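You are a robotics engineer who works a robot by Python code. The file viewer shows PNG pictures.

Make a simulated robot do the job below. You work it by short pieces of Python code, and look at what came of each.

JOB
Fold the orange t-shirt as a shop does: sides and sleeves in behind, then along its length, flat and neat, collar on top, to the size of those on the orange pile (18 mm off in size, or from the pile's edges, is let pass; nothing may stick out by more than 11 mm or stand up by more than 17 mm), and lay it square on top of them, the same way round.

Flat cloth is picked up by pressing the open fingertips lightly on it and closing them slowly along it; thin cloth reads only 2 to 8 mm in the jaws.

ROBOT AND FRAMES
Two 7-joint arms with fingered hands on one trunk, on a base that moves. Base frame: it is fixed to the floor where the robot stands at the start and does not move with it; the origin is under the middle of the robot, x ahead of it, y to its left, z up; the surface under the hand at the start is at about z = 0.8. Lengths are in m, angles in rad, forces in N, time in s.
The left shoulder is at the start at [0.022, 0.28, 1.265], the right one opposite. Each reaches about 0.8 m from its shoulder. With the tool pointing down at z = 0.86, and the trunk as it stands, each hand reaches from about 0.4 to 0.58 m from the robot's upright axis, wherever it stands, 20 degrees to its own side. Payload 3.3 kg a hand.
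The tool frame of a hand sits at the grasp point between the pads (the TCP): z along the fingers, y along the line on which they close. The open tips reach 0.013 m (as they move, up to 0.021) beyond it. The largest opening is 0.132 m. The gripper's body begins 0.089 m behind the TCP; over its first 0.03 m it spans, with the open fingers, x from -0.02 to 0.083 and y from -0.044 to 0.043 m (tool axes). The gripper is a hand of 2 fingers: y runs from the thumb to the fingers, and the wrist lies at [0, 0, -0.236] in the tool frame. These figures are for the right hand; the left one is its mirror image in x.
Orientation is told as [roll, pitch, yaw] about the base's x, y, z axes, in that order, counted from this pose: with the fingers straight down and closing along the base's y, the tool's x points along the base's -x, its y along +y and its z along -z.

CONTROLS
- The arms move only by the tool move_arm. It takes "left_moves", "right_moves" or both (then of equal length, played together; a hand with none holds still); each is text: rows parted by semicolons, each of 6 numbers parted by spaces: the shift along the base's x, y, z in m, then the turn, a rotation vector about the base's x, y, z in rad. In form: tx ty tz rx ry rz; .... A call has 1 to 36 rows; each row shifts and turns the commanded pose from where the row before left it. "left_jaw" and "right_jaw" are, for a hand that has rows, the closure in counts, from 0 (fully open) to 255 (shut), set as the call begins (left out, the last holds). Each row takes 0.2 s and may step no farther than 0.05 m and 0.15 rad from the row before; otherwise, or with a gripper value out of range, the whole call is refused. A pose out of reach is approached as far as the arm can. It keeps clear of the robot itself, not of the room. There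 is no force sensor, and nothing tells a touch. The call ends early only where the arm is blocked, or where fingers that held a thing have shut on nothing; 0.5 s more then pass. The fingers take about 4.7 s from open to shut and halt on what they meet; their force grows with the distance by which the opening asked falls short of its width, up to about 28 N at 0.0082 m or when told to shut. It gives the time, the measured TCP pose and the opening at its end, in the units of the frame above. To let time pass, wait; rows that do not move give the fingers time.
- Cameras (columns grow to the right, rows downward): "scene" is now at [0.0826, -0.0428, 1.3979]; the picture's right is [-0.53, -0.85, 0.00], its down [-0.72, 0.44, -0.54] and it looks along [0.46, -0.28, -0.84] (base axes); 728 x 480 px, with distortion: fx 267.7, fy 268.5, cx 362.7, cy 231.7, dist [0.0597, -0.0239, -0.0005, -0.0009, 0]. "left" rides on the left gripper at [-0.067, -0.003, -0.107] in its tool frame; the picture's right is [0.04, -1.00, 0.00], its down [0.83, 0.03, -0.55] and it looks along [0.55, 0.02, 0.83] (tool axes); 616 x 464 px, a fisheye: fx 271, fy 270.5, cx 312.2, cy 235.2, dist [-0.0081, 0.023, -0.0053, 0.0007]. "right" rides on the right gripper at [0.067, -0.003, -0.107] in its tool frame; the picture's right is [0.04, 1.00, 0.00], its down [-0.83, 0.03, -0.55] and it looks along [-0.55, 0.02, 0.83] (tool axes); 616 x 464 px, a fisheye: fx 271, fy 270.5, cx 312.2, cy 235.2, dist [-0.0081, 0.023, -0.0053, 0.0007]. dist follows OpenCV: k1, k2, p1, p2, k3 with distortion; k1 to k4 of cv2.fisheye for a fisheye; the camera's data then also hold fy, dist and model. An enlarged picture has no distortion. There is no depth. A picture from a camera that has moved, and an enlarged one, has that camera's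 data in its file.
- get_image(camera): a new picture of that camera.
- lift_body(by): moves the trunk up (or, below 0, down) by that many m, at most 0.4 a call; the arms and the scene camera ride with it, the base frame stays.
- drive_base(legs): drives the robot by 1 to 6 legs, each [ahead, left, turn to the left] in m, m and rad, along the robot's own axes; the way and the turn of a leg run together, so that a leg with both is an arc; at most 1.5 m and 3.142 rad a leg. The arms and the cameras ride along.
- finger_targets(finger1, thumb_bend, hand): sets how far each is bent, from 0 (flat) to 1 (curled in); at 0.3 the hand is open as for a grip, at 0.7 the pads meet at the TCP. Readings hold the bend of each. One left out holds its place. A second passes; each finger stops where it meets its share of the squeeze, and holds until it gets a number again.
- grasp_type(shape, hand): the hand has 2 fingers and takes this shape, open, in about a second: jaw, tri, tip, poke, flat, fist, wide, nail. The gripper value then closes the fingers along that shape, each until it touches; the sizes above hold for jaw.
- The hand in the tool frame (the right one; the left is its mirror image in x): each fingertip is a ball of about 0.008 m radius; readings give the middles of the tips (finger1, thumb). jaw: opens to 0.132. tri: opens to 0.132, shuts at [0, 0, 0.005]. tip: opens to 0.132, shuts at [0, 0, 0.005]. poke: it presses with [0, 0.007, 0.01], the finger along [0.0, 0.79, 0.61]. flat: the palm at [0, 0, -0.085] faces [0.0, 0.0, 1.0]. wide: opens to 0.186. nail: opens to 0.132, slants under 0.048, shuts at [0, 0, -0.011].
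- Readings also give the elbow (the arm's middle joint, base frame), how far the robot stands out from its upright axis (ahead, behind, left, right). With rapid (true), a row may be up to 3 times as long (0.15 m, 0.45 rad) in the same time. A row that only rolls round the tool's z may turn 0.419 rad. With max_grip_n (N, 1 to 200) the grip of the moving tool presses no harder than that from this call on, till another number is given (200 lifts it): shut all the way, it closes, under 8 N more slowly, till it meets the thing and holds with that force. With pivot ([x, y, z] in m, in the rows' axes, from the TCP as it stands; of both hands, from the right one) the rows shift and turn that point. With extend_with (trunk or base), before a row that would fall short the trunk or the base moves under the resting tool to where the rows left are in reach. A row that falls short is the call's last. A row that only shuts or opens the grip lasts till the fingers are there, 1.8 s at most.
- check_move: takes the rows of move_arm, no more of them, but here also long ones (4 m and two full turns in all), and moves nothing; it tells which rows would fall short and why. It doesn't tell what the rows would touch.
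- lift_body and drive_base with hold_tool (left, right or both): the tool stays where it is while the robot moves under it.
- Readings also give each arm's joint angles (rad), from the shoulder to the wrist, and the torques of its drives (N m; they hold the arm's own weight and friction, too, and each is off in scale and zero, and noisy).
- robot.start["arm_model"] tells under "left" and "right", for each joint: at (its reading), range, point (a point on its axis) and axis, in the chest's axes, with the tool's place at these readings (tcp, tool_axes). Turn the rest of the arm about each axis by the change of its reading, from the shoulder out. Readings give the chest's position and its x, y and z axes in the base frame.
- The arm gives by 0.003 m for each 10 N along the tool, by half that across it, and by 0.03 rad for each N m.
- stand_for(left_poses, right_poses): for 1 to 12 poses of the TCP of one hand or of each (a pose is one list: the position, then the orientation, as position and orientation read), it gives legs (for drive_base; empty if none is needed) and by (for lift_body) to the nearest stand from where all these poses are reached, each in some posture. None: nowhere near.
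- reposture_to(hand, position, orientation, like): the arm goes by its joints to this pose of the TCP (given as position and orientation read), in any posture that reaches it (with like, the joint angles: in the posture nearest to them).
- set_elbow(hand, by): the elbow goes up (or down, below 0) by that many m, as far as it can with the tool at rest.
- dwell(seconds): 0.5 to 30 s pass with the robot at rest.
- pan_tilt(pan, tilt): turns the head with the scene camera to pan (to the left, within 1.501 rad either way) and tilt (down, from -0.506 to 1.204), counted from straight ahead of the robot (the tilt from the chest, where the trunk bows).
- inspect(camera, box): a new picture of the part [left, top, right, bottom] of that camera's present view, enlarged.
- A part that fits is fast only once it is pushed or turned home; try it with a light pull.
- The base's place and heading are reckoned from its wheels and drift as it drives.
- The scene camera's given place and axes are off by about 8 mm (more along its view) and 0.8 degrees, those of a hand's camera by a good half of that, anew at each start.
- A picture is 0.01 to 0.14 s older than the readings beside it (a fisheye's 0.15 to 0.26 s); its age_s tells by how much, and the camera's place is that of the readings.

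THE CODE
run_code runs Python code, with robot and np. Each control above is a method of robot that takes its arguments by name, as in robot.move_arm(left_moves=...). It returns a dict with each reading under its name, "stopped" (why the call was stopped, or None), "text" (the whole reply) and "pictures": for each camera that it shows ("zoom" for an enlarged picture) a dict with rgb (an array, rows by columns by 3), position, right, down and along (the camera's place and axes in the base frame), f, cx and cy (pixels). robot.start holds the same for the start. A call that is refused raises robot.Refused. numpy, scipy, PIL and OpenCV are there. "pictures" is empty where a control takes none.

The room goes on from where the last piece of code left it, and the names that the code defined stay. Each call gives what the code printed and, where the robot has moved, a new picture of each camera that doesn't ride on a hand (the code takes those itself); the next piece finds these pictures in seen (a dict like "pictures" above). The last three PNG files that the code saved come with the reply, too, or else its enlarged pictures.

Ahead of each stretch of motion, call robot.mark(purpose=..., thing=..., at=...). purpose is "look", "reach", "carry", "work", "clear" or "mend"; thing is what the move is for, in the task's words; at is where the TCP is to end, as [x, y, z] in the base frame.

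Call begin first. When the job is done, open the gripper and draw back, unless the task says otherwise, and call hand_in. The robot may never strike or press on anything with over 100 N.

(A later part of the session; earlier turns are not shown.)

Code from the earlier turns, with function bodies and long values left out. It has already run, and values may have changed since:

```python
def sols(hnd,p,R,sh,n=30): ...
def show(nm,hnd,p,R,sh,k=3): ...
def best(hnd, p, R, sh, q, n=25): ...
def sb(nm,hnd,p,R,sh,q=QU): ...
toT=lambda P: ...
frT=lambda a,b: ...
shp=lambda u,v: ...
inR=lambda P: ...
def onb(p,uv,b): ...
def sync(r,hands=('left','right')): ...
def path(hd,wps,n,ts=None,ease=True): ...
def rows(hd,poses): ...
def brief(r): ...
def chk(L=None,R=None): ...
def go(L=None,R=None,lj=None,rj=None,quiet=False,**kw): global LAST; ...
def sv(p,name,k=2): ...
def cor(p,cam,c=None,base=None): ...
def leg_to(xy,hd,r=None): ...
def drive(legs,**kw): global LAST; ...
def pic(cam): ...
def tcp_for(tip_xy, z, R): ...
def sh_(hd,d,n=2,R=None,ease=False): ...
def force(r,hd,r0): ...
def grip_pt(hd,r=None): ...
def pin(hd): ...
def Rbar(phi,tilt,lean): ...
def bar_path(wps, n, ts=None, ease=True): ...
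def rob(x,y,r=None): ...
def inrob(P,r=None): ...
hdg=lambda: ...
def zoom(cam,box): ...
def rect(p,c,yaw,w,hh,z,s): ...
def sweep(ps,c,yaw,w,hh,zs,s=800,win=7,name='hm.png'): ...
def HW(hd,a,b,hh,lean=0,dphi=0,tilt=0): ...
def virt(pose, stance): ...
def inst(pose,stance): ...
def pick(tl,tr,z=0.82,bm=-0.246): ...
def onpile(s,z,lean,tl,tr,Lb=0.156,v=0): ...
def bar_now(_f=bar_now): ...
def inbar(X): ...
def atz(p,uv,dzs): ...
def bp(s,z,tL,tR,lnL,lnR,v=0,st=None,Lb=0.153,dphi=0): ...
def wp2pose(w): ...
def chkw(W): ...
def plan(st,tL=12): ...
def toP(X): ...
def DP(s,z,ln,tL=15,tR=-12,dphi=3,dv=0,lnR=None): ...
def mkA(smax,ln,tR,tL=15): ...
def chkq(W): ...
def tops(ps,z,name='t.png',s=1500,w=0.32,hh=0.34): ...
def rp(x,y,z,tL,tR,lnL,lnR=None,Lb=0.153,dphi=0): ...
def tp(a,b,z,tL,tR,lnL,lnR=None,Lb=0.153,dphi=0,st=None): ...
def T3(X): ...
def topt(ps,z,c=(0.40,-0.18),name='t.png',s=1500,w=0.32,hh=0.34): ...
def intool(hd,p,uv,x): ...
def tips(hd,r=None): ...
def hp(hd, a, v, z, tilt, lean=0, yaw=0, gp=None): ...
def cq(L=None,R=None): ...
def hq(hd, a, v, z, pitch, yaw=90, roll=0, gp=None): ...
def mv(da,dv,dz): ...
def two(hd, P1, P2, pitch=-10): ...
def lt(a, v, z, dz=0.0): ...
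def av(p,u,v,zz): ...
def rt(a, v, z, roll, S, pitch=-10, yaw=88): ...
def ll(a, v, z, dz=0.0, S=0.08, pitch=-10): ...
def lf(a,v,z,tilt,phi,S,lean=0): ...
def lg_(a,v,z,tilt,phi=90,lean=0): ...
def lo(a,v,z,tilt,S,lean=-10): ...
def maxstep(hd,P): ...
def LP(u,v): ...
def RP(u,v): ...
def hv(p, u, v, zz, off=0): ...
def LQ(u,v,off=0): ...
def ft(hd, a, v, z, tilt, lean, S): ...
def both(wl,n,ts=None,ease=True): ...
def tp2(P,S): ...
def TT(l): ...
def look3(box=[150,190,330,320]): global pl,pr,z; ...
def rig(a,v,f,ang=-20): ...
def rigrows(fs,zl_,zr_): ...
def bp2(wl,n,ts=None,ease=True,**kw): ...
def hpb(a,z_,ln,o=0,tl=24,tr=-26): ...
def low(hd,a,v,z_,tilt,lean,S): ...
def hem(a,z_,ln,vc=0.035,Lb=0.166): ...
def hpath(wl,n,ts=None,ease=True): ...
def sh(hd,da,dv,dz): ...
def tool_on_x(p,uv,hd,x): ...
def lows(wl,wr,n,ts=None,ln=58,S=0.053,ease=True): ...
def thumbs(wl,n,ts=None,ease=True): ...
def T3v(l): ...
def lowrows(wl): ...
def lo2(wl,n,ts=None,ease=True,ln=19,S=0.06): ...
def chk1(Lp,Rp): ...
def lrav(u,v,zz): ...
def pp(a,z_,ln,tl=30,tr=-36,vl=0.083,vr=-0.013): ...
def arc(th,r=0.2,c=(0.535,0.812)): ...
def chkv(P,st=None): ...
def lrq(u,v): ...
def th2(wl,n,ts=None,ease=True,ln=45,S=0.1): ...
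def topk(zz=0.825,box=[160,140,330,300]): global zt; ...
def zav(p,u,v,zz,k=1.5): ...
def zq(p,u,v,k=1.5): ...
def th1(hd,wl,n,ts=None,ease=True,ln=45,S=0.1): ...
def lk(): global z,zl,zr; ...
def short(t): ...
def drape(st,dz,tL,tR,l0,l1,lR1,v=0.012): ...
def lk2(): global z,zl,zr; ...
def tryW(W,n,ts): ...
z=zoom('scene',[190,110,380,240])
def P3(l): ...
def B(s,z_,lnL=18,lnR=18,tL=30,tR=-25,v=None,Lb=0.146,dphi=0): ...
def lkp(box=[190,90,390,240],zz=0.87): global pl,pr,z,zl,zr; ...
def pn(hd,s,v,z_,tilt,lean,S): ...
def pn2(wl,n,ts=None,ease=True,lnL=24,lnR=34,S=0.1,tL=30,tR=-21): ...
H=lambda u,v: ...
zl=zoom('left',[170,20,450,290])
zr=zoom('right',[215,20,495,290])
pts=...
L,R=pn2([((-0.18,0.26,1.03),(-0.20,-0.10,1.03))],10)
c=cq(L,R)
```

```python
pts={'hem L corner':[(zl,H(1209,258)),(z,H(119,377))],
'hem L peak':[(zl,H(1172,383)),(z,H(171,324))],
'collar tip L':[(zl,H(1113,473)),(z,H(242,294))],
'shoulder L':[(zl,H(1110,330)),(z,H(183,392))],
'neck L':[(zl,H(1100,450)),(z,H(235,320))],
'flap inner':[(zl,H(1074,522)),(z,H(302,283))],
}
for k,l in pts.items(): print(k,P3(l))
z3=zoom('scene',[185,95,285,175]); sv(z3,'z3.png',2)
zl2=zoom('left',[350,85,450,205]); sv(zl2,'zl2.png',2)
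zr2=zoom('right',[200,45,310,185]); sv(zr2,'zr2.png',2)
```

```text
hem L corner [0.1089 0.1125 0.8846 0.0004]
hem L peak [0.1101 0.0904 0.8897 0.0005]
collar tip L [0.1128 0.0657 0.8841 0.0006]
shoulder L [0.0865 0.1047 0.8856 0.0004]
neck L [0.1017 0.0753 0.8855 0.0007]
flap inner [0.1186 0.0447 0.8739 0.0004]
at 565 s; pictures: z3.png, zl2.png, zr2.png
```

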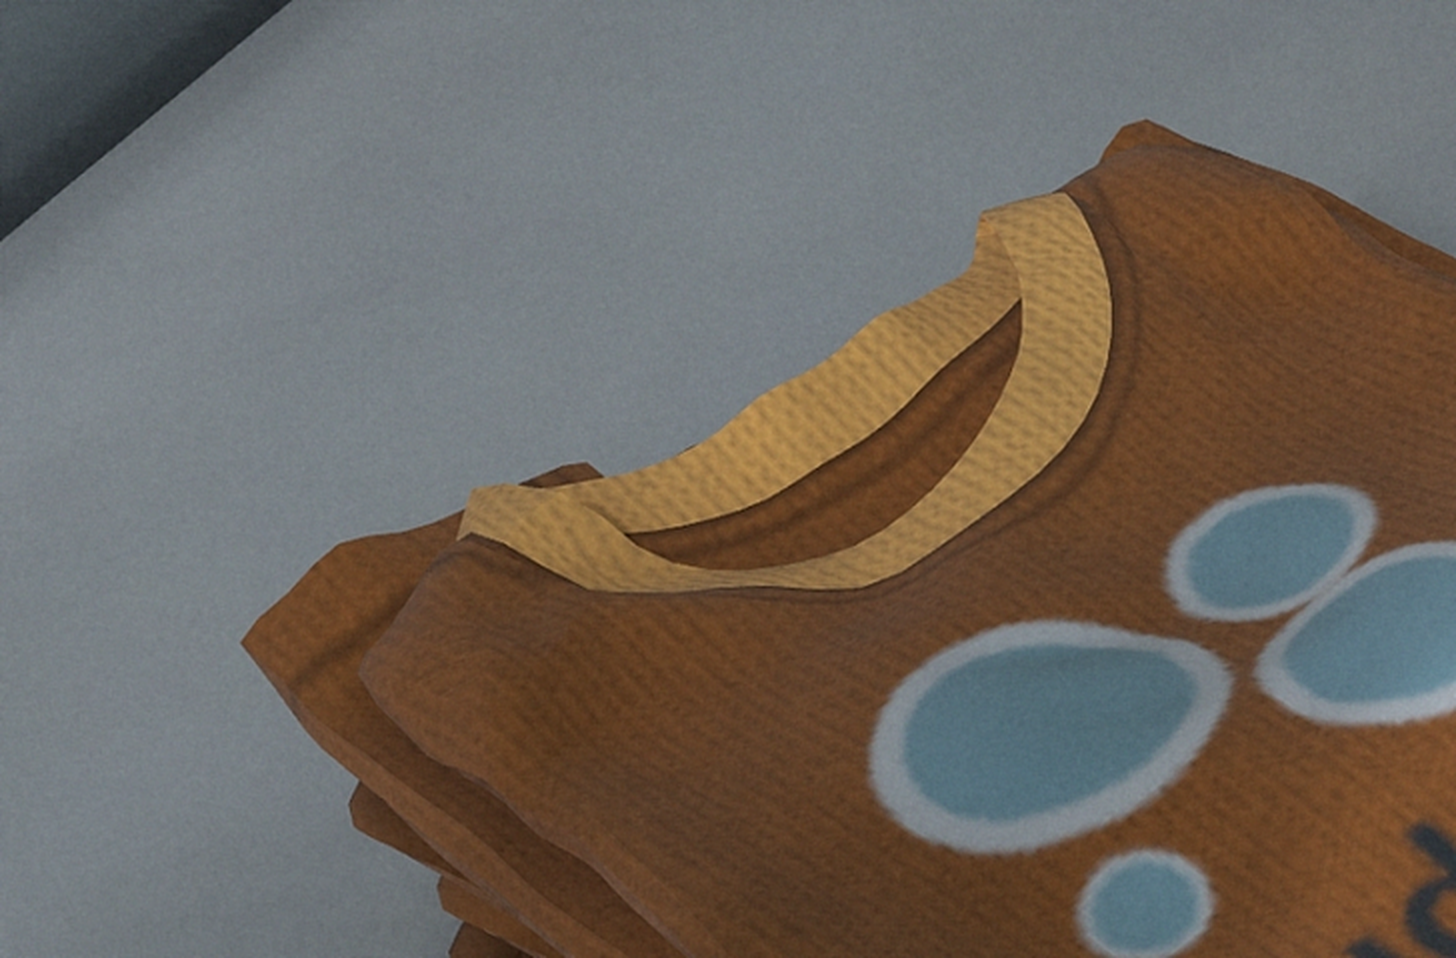

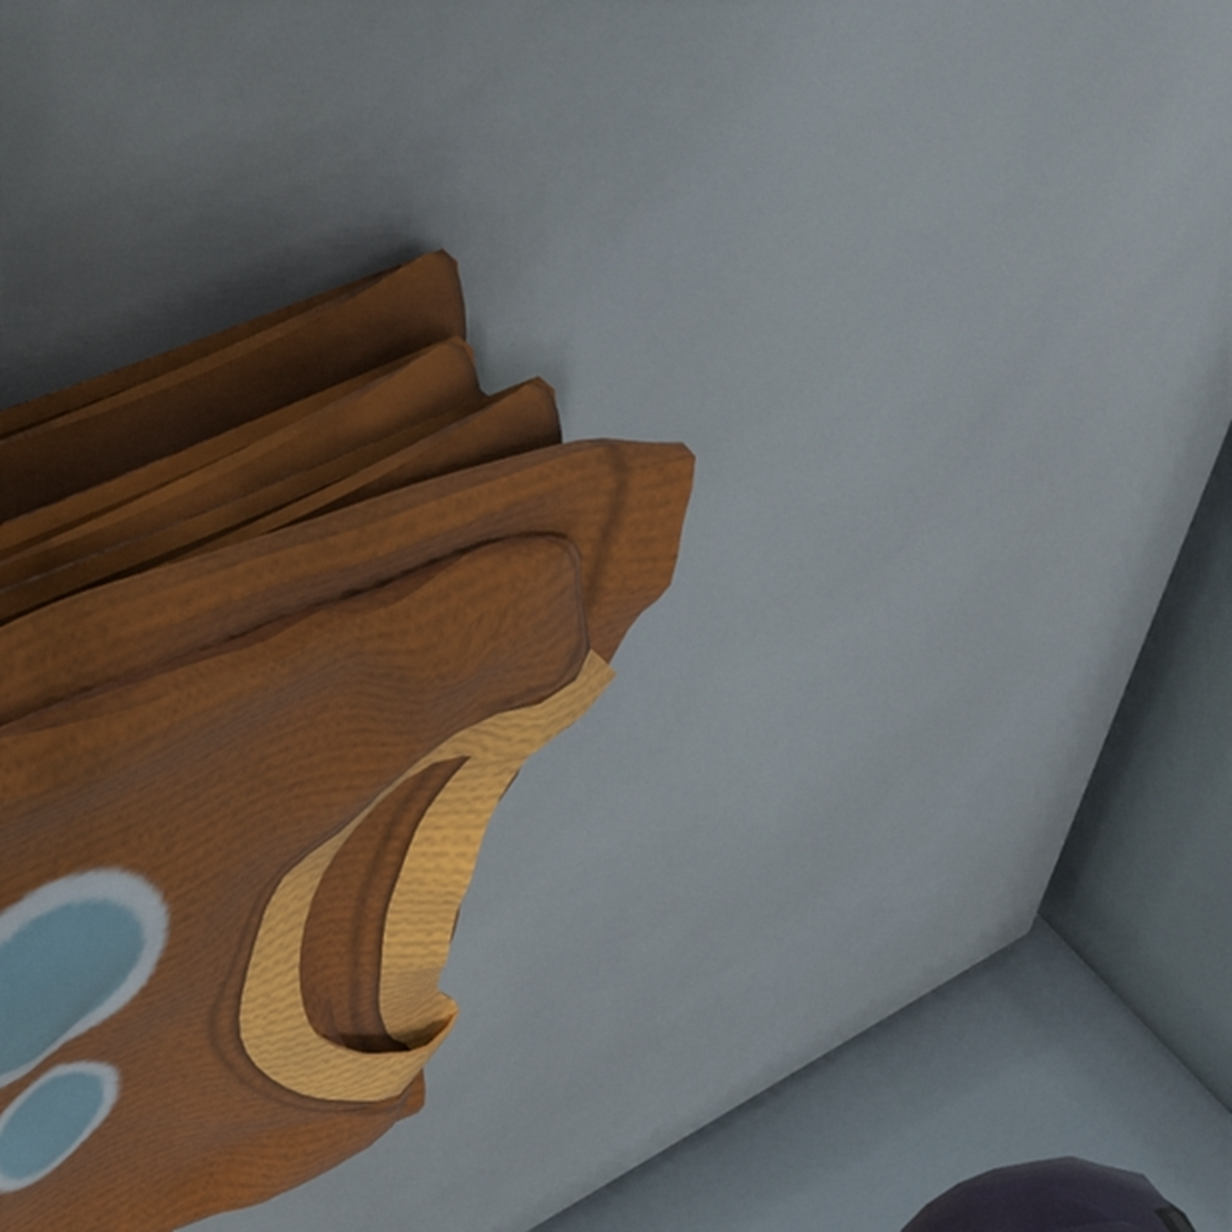

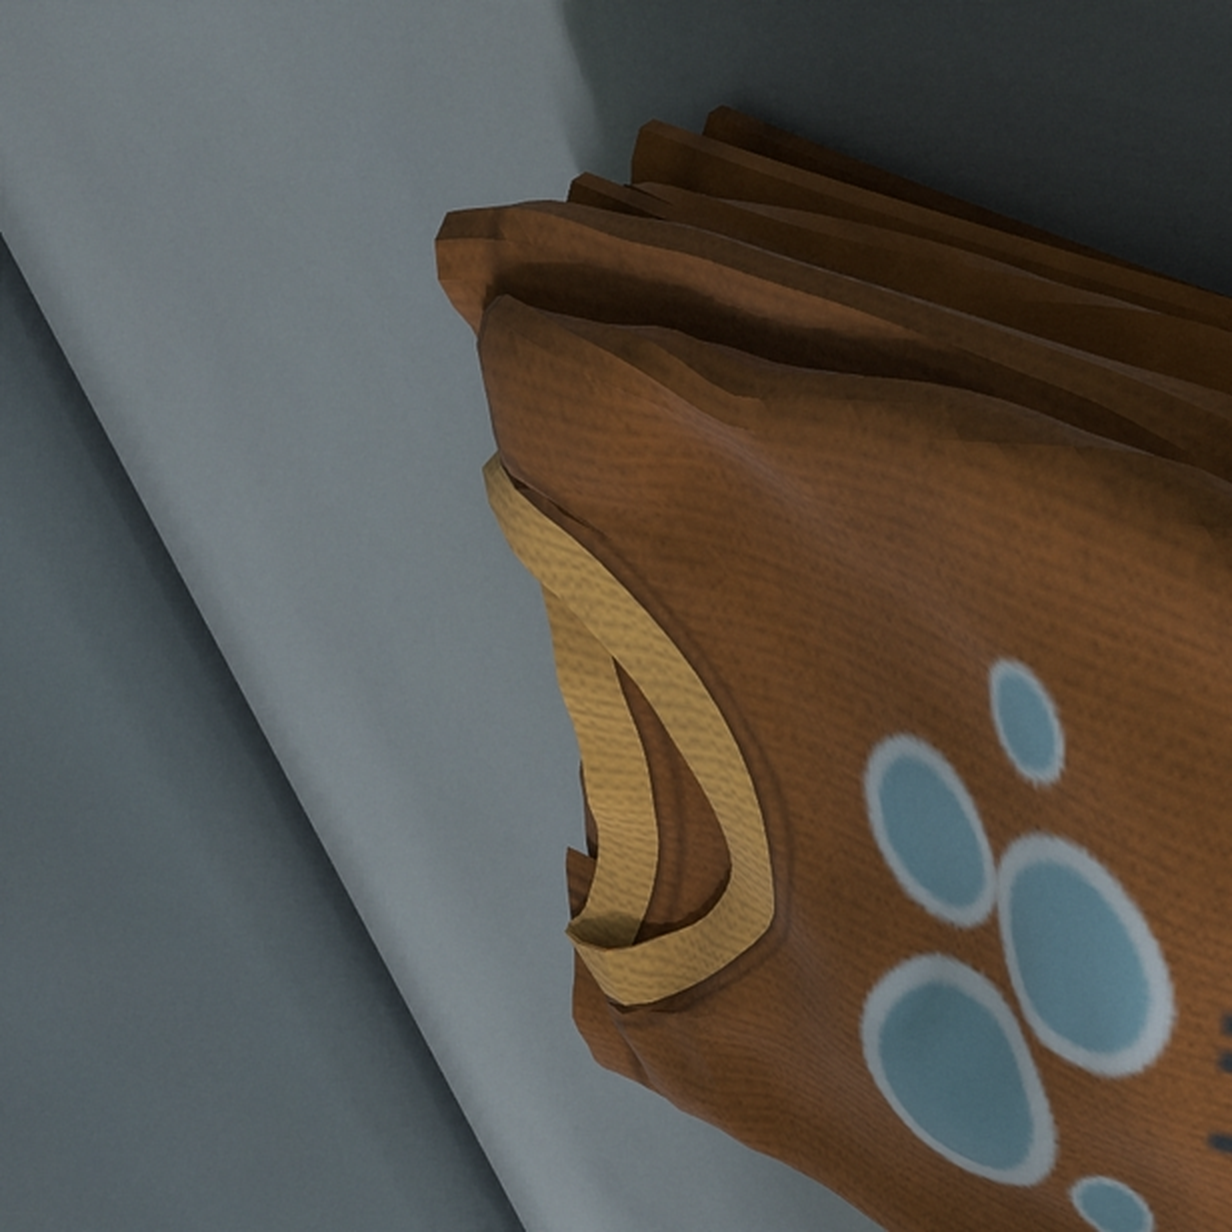

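```python
pts={'hem L corner':[(zl2,H(694,457)),(zr2,H(597,1060)),(z3,H(242,642))],
'hem L peak':[(zl2,H(670,585)),(zr2,H(574,1015)),(z3,H(338,546))],
'collar tip L':[(zl2,H(615,674)),(zr2,H(568,930)),(z3,H(475,489))],
'flap inner':[(zl2,H(518,770)),(zr2,H(568,849)),(z3,H(590,465))],
'shoulder L':[(zl2,H(572,545)),(zr2,H(650,1080)),(z3,H(360,670))],
'collar tip R':[(zl2,H(455,1005)),(zr2,H(484,475)),(z3,H(981,213))],
'hem R':[(zl2,H(424,1105)),(zr2,H(440,225)),(z3,H(1147,121))],
'shoulder R':[(zr2,H(495,300)),(z3,H(1160,148))],
'pile top L far corner':[(zl2,H(545,380)),(z3,H(350,805))],
}
for k,l in pts.items(): print(k,P3(l),P3(l[:2]))
```

```text
hem L corner [0.1183 0.1097 0.8778 0.0009] [0.1181 0.1093 0.8776 0.    ]
hem L peak [0.1152 0.0891 0.8854 0.0012] [0.1149 0.0887 0.8851 0.0008]
collar tip L [0.1144 0.065  0.8819 0.0013] [0.1142 0.0649 0.8815 0.0008]
flap inner [0.1068 0.0433 0.879  0.0048] [0.1052 0.04   0.879  0.0025]
shoulder L [0.0937 0.1026 0.8806 0.0008] [0.0935 0.1021 0.8805 0.0005]
collar tip R [ 0.1114 -0.0402  0.8783  0.0017] [ 0.1113 -0.0397  0.8774  0.0002]
hem R [ 0.1128 -0.0811  0.8766  0.002 ] [ 0.1126 -0.0811  0.8762  0.0016]
shoulder R [ 0.0974 -0.0734  0.8802  0.0019] [ 0.0974 -0.0734  0.8802  0.0019]
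pile top L far corner [0.1016 0.1144 0.8543 0.0008] [0.1016 0.1144 0.8543 0.0008]
at 565 s; pictures: none, as the robot has not moved
```

Request:
hand_in()

```text
Handed in.
```

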